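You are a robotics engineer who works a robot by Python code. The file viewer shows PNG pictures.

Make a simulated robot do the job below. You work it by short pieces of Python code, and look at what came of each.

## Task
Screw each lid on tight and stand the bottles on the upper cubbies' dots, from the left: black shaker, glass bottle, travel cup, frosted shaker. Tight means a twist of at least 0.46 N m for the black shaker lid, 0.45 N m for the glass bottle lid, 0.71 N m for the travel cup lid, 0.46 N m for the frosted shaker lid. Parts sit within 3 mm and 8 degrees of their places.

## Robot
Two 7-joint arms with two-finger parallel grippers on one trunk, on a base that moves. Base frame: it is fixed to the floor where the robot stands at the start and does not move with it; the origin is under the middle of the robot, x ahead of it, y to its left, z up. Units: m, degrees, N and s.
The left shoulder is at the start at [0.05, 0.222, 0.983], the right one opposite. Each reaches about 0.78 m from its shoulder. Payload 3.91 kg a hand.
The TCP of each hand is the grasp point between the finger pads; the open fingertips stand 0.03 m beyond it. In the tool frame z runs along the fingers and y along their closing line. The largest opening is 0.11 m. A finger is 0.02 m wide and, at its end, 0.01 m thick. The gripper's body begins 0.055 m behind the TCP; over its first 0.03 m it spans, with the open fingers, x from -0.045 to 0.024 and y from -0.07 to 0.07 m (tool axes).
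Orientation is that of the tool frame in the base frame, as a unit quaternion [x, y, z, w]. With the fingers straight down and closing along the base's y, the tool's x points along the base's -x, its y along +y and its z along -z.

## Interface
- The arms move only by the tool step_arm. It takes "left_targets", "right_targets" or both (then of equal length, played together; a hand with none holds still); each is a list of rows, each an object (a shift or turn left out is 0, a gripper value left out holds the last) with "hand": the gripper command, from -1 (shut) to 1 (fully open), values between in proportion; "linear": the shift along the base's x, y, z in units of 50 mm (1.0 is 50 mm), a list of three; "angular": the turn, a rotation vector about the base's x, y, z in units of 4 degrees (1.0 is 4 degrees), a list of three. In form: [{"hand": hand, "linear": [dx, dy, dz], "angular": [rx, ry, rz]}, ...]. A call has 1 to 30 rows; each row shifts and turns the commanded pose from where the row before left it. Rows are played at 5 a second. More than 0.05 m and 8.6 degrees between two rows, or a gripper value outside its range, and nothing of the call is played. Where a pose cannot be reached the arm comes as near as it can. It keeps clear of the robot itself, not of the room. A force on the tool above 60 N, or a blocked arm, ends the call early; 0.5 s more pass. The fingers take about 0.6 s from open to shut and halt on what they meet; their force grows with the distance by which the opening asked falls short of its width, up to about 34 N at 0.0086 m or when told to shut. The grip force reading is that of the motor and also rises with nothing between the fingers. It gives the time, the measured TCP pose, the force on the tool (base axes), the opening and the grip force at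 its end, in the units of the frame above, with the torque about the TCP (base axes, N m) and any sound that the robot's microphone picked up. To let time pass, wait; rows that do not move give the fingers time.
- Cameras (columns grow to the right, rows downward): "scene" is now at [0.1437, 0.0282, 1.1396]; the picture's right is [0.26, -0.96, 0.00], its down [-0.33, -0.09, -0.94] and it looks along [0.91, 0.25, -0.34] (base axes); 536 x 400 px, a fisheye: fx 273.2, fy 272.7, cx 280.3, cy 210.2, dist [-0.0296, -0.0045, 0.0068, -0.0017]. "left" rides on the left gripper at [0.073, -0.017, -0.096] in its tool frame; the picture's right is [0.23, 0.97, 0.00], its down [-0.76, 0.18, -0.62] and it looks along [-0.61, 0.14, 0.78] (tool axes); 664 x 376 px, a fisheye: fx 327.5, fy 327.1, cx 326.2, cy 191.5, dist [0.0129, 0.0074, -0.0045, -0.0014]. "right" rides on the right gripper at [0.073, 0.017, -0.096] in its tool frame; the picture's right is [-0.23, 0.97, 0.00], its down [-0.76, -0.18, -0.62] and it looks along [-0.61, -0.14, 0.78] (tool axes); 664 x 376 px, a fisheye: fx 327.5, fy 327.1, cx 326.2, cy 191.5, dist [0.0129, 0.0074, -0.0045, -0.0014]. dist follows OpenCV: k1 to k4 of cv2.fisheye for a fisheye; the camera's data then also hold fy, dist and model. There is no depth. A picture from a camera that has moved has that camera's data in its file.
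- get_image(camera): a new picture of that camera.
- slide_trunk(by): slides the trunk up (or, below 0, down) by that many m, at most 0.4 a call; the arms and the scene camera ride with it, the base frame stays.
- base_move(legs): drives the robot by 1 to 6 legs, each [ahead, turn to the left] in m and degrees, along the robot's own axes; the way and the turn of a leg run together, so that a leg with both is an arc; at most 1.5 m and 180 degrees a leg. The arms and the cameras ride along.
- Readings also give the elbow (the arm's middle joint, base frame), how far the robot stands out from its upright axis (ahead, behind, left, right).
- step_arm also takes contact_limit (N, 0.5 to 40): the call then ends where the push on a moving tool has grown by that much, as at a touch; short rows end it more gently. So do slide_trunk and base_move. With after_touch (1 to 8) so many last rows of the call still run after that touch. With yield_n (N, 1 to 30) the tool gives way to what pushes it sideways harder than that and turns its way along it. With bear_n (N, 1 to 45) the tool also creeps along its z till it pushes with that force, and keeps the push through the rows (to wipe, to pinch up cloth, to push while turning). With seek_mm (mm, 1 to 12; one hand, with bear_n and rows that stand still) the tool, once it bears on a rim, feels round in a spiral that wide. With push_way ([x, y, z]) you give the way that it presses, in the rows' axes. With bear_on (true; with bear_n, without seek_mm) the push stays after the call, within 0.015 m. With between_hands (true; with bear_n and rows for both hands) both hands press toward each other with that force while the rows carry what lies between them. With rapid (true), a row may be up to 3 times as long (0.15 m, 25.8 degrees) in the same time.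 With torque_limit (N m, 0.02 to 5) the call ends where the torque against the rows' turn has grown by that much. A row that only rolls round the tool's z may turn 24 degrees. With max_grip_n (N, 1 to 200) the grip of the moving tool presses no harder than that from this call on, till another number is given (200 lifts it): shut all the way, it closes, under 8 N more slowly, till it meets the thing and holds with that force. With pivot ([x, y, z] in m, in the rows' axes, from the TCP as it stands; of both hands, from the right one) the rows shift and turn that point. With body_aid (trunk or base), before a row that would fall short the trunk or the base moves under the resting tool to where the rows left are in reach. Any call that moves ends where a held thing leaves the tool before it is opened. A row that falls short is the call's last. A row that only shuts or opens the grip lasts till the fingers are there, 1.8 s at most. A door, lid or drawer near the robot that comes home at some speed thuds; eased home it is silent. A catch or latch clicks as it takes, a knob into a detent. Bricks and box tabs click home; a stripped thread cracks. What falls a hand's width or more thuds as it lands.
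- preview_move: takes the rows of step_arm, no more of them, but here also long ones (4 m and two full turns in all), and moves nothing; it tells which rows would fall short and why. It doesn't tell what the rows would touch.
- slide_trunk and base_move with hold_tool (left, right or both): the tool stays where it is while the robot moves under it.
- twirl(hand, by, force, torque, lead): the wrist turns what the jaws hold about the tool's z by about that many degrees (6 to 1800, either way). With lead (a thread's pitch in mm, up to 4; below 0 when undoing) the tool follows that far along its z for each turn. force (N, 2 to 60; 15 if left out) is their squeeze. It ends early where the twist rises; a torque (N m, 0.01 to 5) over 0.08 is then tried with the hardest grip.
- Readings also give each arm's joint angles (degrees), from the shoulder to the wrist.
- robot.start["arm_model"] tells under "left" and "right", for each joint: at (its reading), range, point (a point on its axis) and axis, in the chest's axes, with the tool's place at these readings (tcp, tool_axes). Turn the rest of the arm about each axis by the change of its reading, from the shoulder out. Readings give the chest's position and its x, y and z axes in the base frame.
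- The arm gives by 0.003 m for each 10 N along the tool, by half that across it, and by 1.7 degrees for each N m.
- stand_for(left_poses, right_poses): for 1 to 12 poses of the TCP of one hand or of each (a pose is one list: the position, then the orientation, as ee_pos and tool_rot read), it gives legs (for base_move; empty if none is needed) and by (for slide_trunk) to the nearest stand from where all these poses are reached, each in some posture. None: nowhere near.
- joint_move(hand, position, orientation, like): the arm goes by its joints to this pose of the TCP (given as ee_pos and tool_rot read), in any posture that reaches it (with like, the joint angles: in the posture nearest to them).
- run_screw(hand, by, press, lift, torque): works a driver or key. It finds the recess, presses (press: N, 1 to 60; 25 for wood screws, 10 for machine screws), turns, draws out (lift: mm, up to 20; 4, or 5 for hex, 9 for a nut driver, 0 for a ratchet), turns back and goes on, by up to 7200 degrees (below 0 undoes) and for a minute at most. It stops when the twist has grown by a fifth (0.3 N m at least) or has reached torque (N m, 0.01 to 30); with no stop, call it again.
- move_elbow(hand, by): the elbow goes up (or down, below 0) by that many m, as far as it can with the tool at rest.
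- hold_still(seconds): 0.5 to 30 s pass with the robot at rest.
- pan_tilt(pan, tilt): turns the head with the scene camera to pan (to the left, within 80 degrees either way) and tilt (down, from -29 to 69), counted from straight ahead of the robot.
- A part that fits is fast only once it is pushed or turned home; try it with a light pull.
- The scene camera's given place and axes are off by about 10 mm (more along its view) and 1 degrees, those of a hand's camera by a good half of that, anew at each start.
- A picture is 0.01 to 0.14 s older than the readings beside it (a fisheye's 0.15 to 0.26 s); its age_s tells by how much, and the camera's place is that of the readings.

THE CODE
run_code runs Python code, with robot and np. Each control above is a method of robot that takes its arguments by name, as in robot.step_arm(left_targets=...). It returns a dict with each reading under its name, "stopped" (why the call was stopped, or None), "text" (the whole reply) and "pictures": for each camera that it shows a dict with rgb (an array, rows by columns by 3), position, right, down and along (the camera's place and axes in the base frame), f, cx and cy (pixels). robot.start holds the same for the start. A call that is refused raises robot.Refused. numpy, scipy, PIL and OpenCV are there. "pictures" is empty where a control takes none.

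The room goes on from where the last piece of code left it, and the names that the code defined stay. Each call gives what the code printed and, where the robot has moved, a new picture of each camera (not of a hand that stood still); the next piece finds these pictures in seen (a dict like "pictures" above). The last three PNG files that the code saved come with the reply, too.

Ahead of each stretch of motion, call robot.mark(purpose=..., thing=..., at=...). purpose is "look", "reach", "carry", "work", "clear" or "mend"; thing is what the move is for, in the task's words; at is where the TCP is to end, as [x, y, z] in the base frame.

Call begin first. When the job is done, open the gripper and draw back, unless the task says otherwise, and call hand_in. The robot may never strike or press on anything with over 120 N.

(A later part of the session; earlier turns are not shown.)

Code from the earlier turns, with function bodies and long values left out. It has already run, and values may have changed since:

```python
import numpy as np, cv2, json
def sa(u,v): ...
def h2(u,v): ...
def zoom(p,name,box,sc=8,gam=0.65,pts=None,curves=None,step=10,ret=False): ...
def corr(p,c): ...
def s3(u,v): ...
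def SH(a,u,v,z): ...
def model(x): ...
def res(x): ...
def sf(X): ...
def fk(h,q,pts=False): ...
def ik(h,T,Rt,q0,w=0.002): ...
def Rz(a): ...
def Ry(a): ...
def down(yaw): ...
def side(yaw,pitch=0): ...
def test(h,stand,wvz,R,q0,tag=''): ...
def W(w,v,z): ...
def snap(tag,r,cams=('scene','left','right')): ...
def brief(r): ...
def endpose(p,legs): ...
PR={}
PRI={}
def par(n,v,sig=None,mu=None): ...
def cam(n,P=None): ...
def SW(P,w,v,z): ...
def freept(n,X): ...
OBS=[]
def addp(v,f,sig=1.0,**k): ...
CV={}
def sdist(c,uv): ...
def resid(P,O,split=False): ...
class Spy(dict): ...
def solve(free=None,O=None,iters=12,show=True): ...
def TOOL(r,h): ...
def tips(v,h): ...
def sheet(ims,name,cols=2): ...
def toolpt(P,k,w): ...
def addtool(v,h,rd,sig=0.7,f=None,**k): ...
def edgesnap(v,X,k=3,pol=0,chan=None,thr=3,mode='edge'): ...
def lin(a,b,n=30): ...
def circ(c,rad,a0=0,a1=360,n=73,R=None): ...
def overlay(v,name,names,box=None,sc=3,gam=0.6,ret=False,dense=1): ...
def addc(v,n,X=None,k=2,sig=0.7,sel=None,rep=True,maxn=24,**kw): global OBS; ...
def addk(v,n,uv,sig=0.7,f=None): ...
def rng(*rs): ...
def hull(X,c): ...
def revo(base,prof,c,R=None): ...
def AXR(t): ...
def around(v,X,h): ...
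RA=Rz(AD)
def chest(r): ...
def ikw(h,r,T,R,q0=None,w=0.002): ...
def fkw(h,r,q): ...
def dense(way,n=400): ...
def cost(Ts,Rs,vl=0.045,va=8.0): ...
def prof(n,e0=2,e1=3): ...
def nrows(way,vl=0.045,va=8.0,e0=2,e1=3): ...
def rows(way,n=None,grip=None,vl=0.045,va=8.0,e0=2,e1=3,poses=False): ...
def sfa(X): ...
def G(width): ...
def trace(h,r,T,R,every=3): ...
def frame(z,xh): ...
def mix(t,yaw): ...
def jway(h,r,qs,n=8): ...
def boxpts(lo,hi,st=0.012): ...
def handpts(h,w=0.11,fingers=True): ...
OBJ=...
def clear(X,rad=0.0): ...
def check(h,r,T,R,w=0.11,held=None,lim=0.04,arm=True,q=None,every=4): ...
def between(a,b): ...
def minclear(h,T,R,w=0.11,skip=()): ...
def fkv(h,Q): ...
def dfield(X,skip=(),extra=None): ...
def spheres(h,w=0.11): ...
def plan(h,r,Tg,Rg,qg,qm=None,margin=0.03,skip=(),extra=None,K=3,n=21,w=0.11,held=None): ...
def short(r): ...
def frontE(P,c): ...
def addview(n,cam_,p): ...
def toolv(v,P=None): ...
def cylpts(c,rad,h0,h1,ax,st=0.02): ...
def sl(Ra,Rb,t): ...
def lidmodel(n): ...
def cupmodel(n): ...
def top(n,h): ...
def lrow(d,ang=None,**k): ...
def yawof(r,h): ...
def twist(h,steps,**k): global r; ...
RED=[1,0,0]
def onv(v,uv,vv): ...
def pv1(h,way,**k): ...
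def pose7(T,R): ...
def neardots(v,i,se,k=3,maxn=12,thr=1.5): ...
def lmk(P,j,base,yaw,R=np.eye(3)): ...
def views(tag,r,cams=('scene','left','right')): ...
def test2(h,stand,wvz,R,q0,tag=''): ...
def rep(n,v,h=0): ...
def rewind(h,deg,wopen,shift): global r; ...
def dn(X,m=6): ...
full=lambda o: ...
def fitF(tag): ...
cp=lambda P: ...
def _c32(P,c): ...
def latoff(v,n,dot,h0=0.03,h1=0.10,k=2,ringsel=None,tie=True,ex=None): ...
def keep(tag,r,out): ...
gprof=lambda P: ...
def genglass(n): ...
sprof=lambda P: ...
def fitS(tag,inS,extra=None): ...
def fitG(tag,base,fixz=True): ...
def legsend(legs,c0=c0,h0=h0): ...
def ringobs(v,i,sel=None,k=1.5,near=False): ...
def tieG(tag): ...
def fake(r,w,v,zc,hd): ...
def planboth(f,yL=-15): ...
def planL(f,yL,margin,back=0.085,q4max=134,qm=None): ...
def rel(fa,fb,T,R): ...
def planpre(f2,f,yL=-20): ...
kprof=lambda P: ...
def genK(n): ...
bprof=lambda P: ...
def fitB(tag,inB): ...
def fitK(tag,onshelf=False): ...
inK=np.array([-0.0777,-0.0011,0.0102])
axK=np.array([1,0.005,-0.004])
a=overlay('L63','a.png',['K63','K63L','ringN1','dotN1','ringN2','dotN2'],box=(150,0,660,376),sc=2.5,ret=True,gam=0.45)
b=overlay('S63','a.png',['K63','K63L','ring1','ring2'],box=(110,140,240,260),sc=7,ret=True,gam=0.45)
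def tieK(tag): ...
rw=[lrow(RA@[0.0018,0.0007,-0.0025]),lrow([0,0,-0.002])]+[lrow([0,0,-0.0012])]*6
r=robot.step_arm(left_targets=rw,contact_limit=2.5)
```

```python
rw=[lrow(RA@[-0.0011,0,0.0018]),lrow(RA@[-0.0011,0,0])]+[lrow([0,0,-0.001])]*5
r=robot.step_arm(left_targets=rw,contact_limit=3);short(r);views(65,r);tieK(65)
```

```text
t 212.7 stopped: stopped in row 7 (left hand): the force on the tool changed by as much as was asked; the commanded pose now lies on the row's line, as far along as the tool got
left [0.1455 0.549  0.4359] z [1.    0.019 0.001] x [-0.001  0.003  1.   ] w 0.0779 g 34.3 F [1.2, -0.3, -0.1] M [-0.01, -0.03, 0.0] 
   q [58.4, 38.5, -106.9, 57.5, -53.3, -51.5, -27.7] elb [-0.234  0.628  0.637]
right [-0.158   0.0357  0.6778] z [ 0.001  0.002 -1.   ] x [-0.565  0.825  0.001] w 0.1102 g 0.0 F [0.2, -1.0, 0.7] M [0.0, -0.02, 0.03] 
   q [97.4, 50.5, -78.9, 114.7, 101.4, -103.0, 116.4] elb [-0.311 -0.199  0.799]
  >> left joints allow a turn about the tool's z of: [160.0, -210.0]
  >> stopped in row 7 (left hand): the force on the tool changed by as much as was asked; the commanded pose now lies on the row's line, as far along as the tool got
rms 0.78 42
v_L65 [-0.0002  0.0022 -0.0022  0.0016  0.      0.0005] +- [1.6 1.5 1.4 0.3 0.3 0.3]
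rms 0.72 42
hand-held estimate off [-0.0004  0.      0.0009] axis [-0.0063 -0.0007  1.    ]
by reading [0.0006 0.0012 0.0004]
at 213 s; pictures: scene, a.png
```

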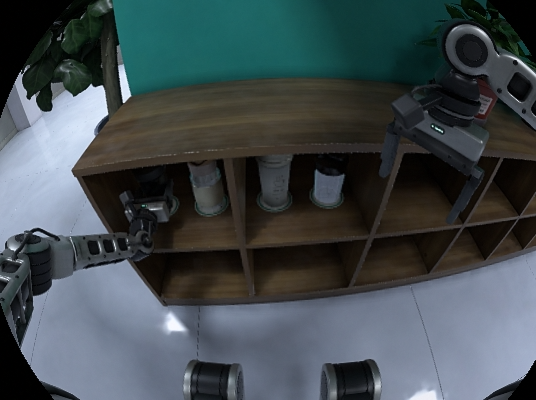

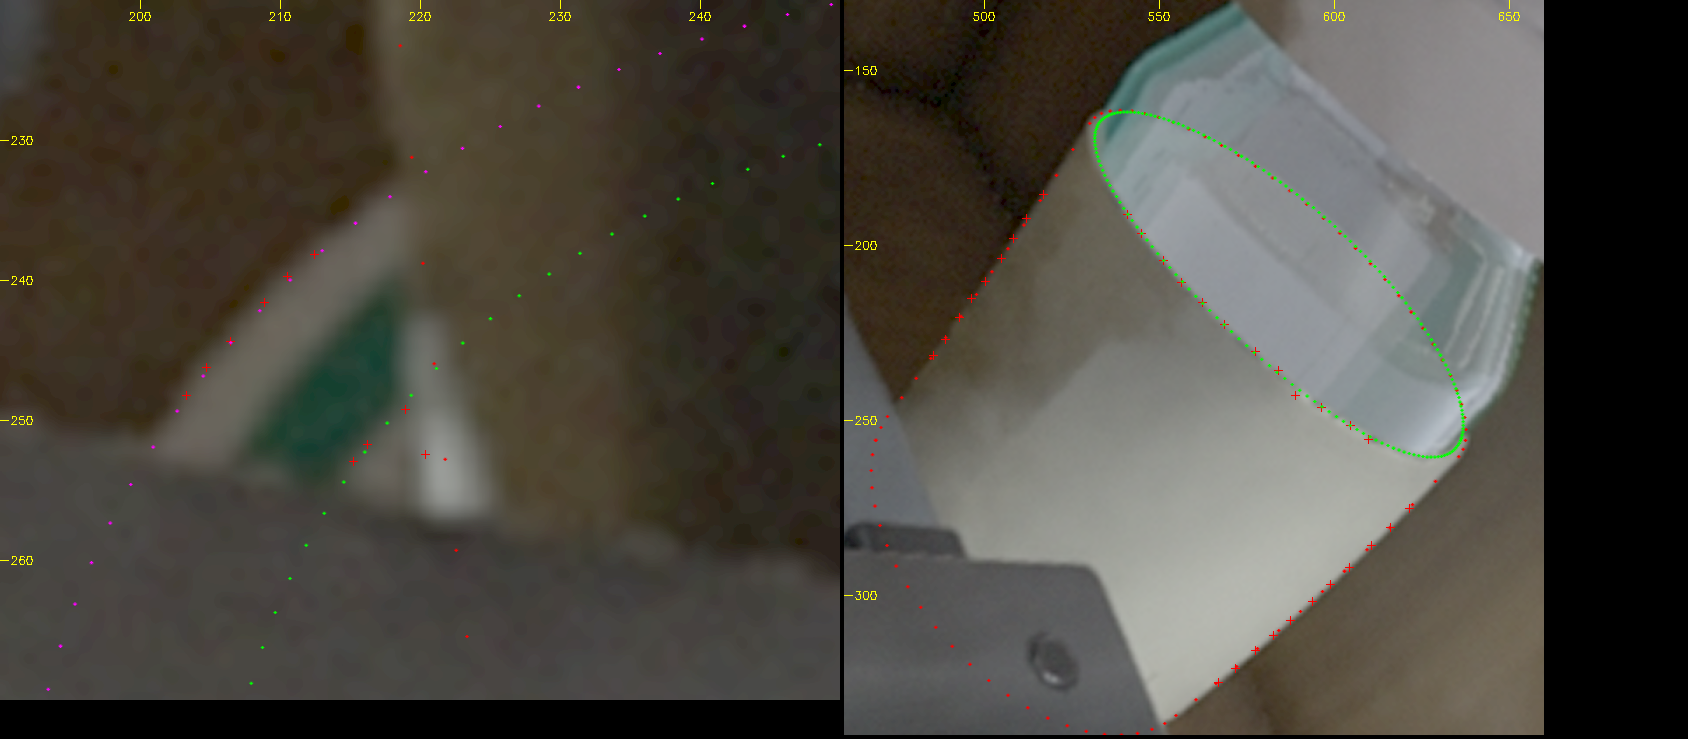

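```python
OBJ['blackD']=(PR['dot1'].copy(),0.040,0.36,0.48);OBJ['blackL']=(PR['dot1'].copy(),0.046,0.49,0.548)
T0,R0=TOOL(r,'left');z=R0[:,2]
way=[(T0,R0),(T0-z*0.06+[0,0,0.002],R0),(W(0.0,0.546,0.47),RA@side(-2)),(W(-0.10,0.54,0.52),RA@side(-10))]
rw,T,R=rows(way,poses=True,e1=3);print(len(rw))
a=check('left',r,T,R,0.098,every=3);print([round(float(clear(x)['sideL']),3) for x in a])
print(robot.preview_move(left_targets=rw)['text'])
```

```text
9
0 [0.146 0.549 0.436] [  58.   38. -107.   57.  -53.  -52.  -28.] e0 elb [-0.23  0.63  0.64]
3 [0.065 0.547 0.442] [  55.   51. -107.   82.  -53.  -62.  -37.] e0 elb [-0.27  0.68  0.65]
6 [-0.046  0.544  0.491] [  53.   70. -109.  111.  -62.  -67.  -44.] e0 elb [-0.34  0.74  0.69]
9 [-0.1   0.54  0.52] [  52.   80. -111.  123.  -69.  -66.  -45.] e0 elb [-0.38  0.76  0.72]
left {('hand', 'blackD'): (0.009, 1), ('hand', 'blackL'): (0.036, 0), ('hand', 'floor'): (0.03, 0), ('hand', 'sideL'): (0.017, 0)}
[0.017, 0.017, 0.018, 0.018, 0.025, 0.027, 0.036, 0.052, 0.066, 0.073]
every row is in reach
at 213 s; pictures: scene
```

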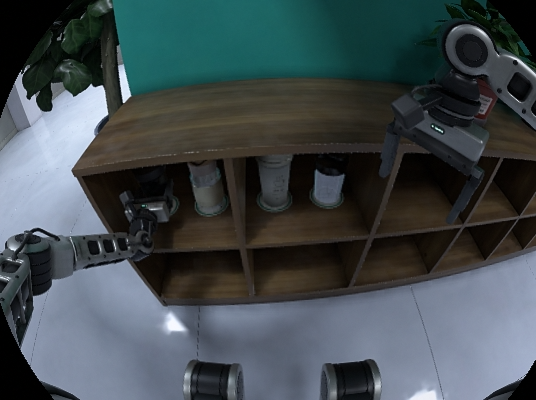

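```python
robot.mark(purpose='clear',thing='black shaker',at=[float(a) for a in way[-1][0]])
for o in rw[4:]: o['hand']=1.0
r=robot.step_arm(left_targets=[{'hand':G(0.098)}]+rw);short(r);views(66,r)
PR['K66']=np.r_[PR['K65'][:2],0.3578,0,0];genK('K66')
CV['K66L']=lambda P,c:revo(P['K66'][:3],[(P['hB'][0],P['hB'][1]),(P['hB'][0]+0.023,0.0448)],c,AXR(P['K66'][3:]))
a=overlay('L66','a.png',['K66','K66L','ringN1','G48','ringN2'],box=(190,20,460,230),sc=4.5,ret=True,gam=0.45)
b=overlay('S66','a.png',['K66','ring1','ring2','ring3','ring4'],box=(120,140,360,230),sc=5,ret=True,gam=0.45)
sheet([a,b],'a.png',1)
```

```text
t 215.3 stopped: None
left [-0.1007  0.5381  0.5198] z [ 0.985 -0.174 -0.002] x [0.002 0.004 1.   ] w 0.1098 g 0.0 F [-0.1, -0.5, 0.1] M [0.0, 0.0, 0.0] 
   q [53.6, 79.7, -112.7, 123.3, -68.7, -66.5, -44.5] elb [-0.377  0.763  0.719]
right [-0.158   0.0357  0.6779] z [ 0.001  0.002 -1.   ] x [-0.565  0.825  0.001] w 0.1102 g 0.0 F [1.0, 0.3, 0.4] M [0.0, 0.01, -0.01] 
   q [97.6, 50.5, -78.8, 114.6, 101.6, -103.1, 116.4] elb [-0.314 -0.199  0.798]
  >> left joints allow a turn about the tool's z of: [130.0, -210.0]
at 215 s; pictures: scene, left, a.png
```

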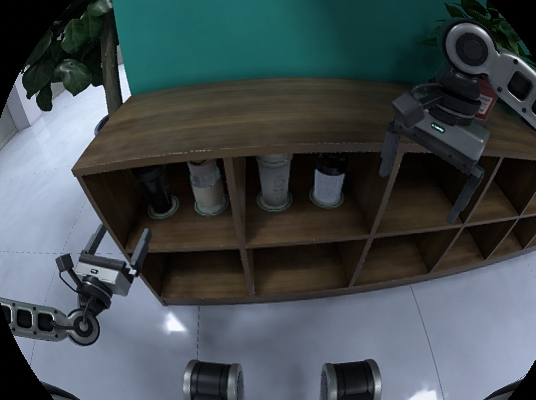

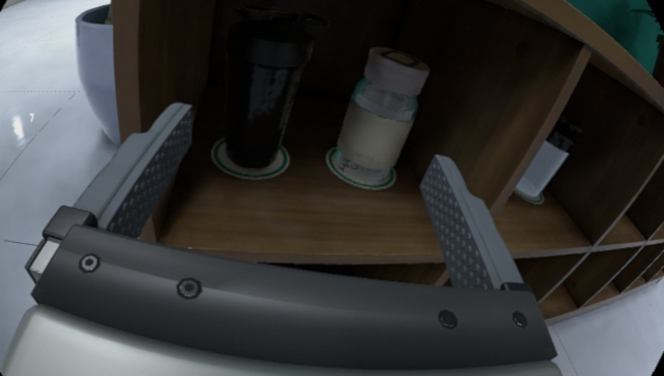

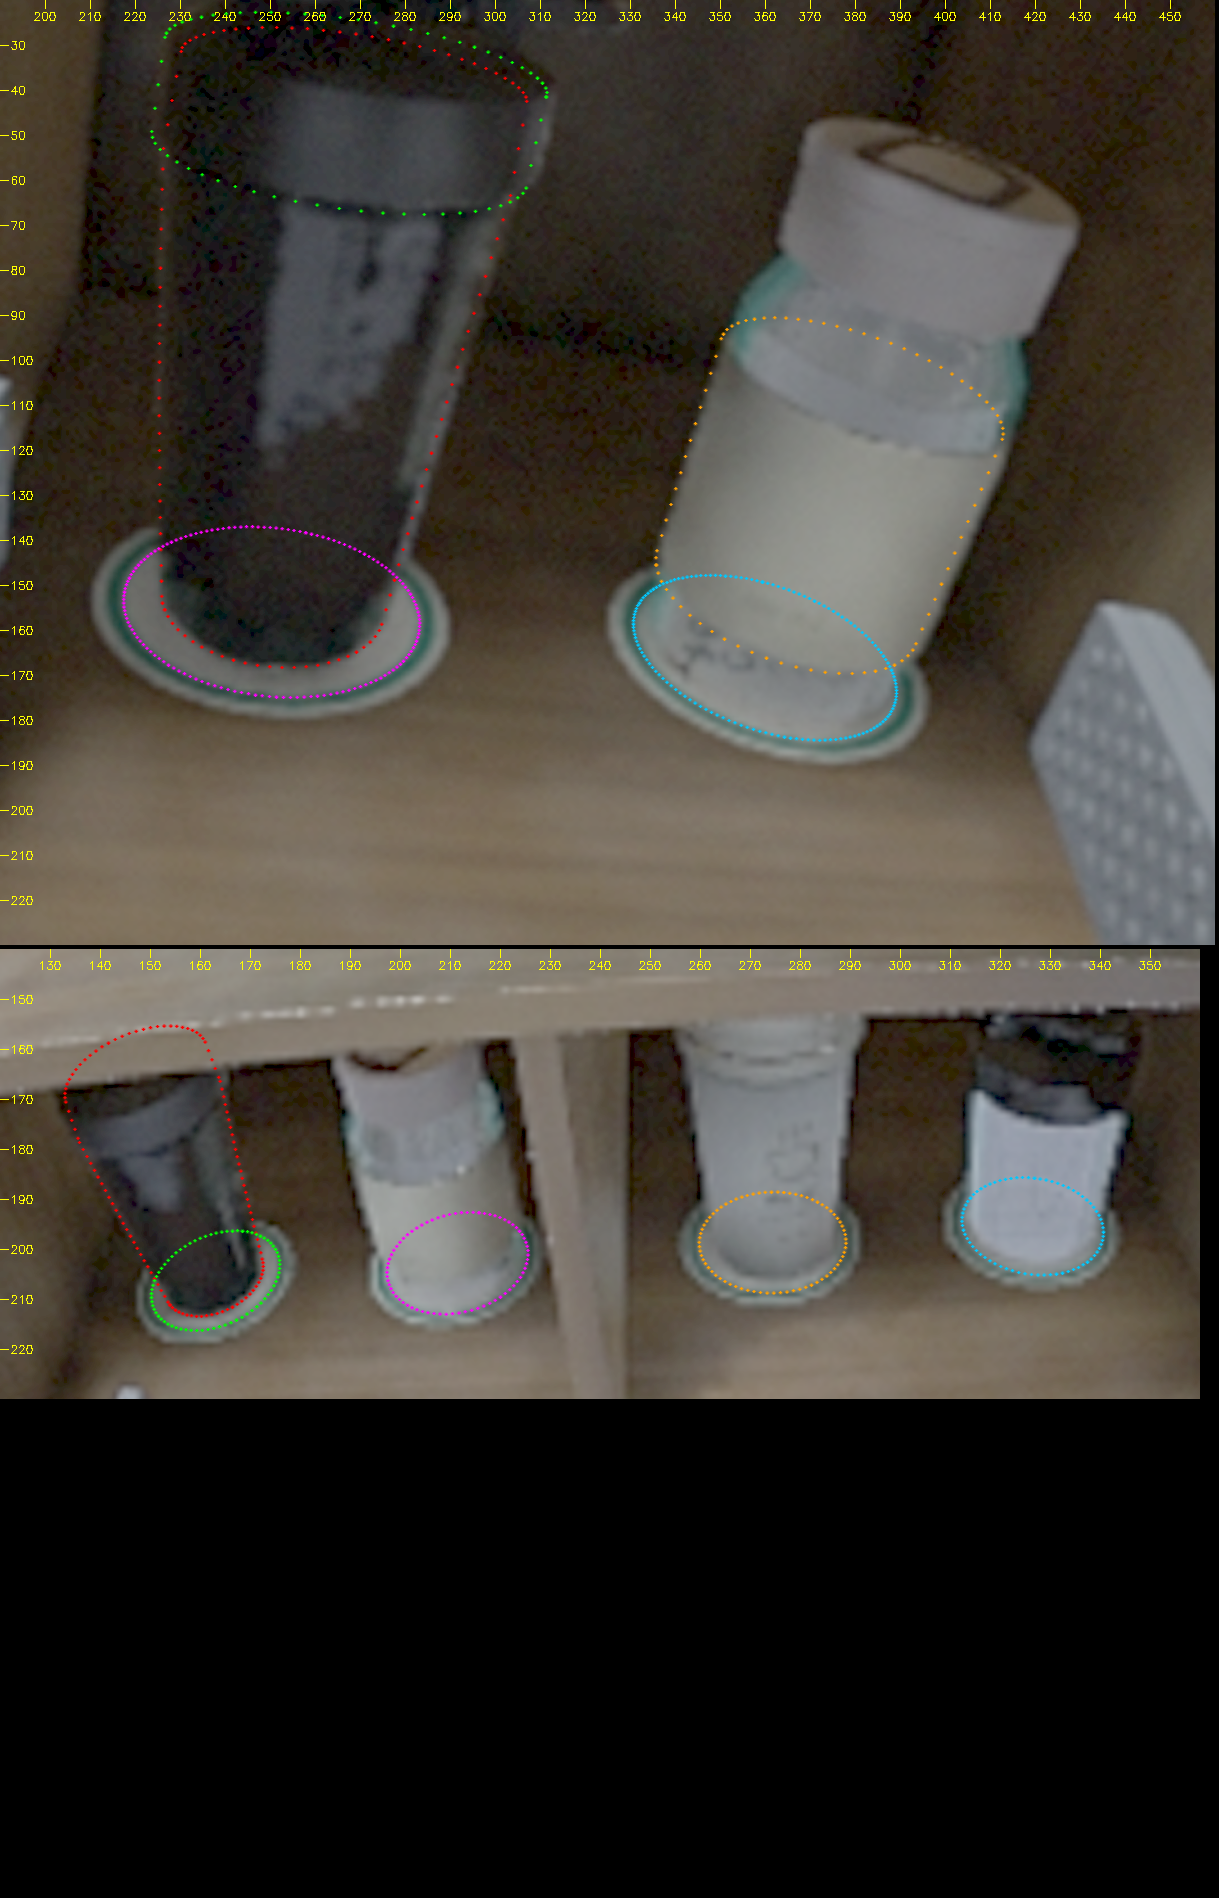

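```python
v='L66'
for it in range(2):
    neardots(v,'1',lambda x,y:(y>150)|(x<221),k=2.5,thr=1,maxn=18);neardots(v,'2',lambda x,y:(y>158+(x-330)*0.22),k=2.5,thr=1,maxn=18)
    solve(['v_L66'],show=['v_L66'] if it else [])
for i,s in(('1',lambda x,y:y>209-(x-150)*0.3),('2',lambda x,y:y>205-(x-198)*0.1),('3',lambda x,y:y>199),('4',lambda x,y:y>196)): ringobs('S66',i,s)
solve(['v_S66'],show=[])
PRI['K66']=(PR['K66'].copy(),np.array([.004,.004,.0005,.001,.001]))
print(addc(v,'K66',X=dn(CV['K66'](PR,cam(v)),4),k=2.5,maxn=36,thr=1.2,sel=lambda x,y:(y>142)|((x>280)&(y>72))),addc(v,'K66L',X=dn(CV['K66L'](PR,cam(v)),3),k=2.5,maxn=14,thr=1,sel=lambda x,y:(x>255)&(y>45)),
 addc('S66','K66',X=dn(CV['K66'](PR,cam('S66')),4),k=1.5,maxn=14,thr=2,sel=lambda x,y:(y>200)))
solve(['K66'],show=['K66']);print('black off',(RA.T@np.r_[PR['K66'][:2]-PR['dot1'],0]).round(4))
e=[latoff('L66','K66','1',0.004,0.02),latoff('S66','K66','1',0.004,0.025)]
print('glass');eg=[latoff('L66','G48','2',0.035,0.085),latoff('S66','G48','2',0.04,0.085)]
print('cup');latoff('S66','cup16','3',0.045,0.1);latoff('R66','cup16','3',0.045,0.1)
print('frosted');latoff('S66','F32','4',0.04,0.095);latoff('R66','F32','4',0.03,0.095)
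a=overlay('L66','x',['K66','K66L','ringN1','G48','ringN2'],box=(190,0,460,200),sc=5,ret=True,gam=0.42)
b=overlay('R66','x',['F32','ringN4','cup16','ringN3'],box=(480,0,664,180),sc=5,ret=True,gam=0.5)
sheet([a,b],'a.png',2)
```

```text
rms 0.76 72
v_L66 [ 0.0003 -0.0007 -0.0027 -0.0001 -0.0002  0.0015] +- [1.1 1.1 1.3 0.5 0.5 0.5]
rms 0.76 72
rms 0.26 64
36 14 14
K66 [0.5571 0.696  0.3584 0.0004 0.0002] +- [0.6 0.2 0.4 1.  1. ]
rms 1.2 64
black off [-0.001  -0.0004  0.    ]
L66 az -4 edges [0.74 0.47] ring 0.35 lateral mm -0.24
S66 az 28 edges [ 1.62 -0.87] ring -0.01 lateral mm 0.48
glass
L66 az -26 edges [-0.31 -1.37] ring -0.57 lateral mm -0.08
S66 az 15 edges [0.35 0.45] ring 0.03 lateral mm 0.36
cup
S66 az -3 edges [ 0.32 -0.07] ring -0.02 lateral mm -0.93
R66 az 18 edges [-0.97 -1.46] ring -1.41 lateral mm -0.16
frosted
S66 az -18 edges [ 0.18 -0.35] ring 6.68 lateral mm -6.28
R66 az -7 edges [-0.56 -1.9 ] ring -1.13 lateral mm 0.34
at 215 s; pictures: none, as the robot has not moved
```

View /workdir/runs/start0/a.png

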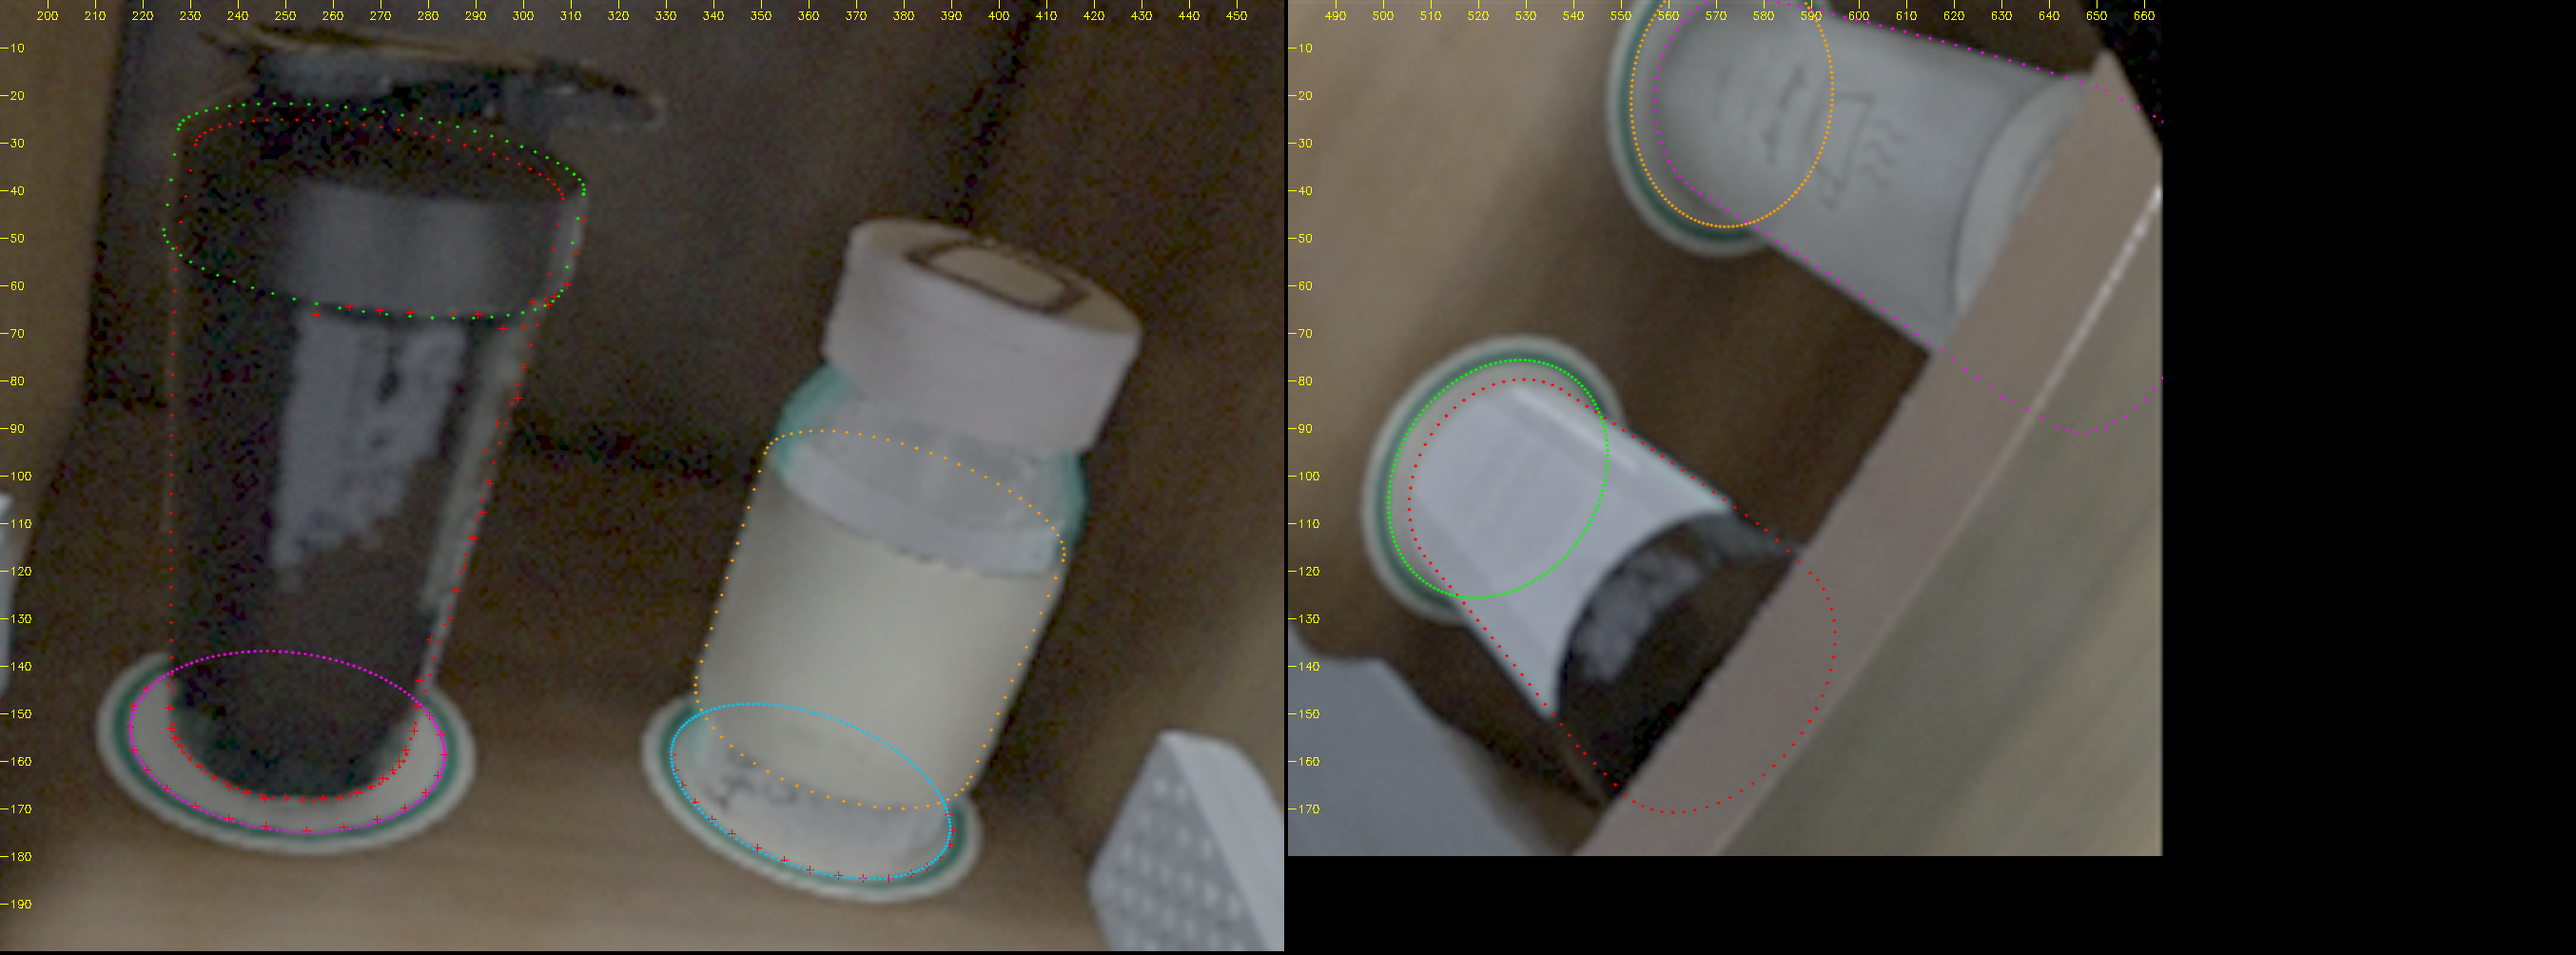

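Request:
hand_in()

```text
Handed in.
```

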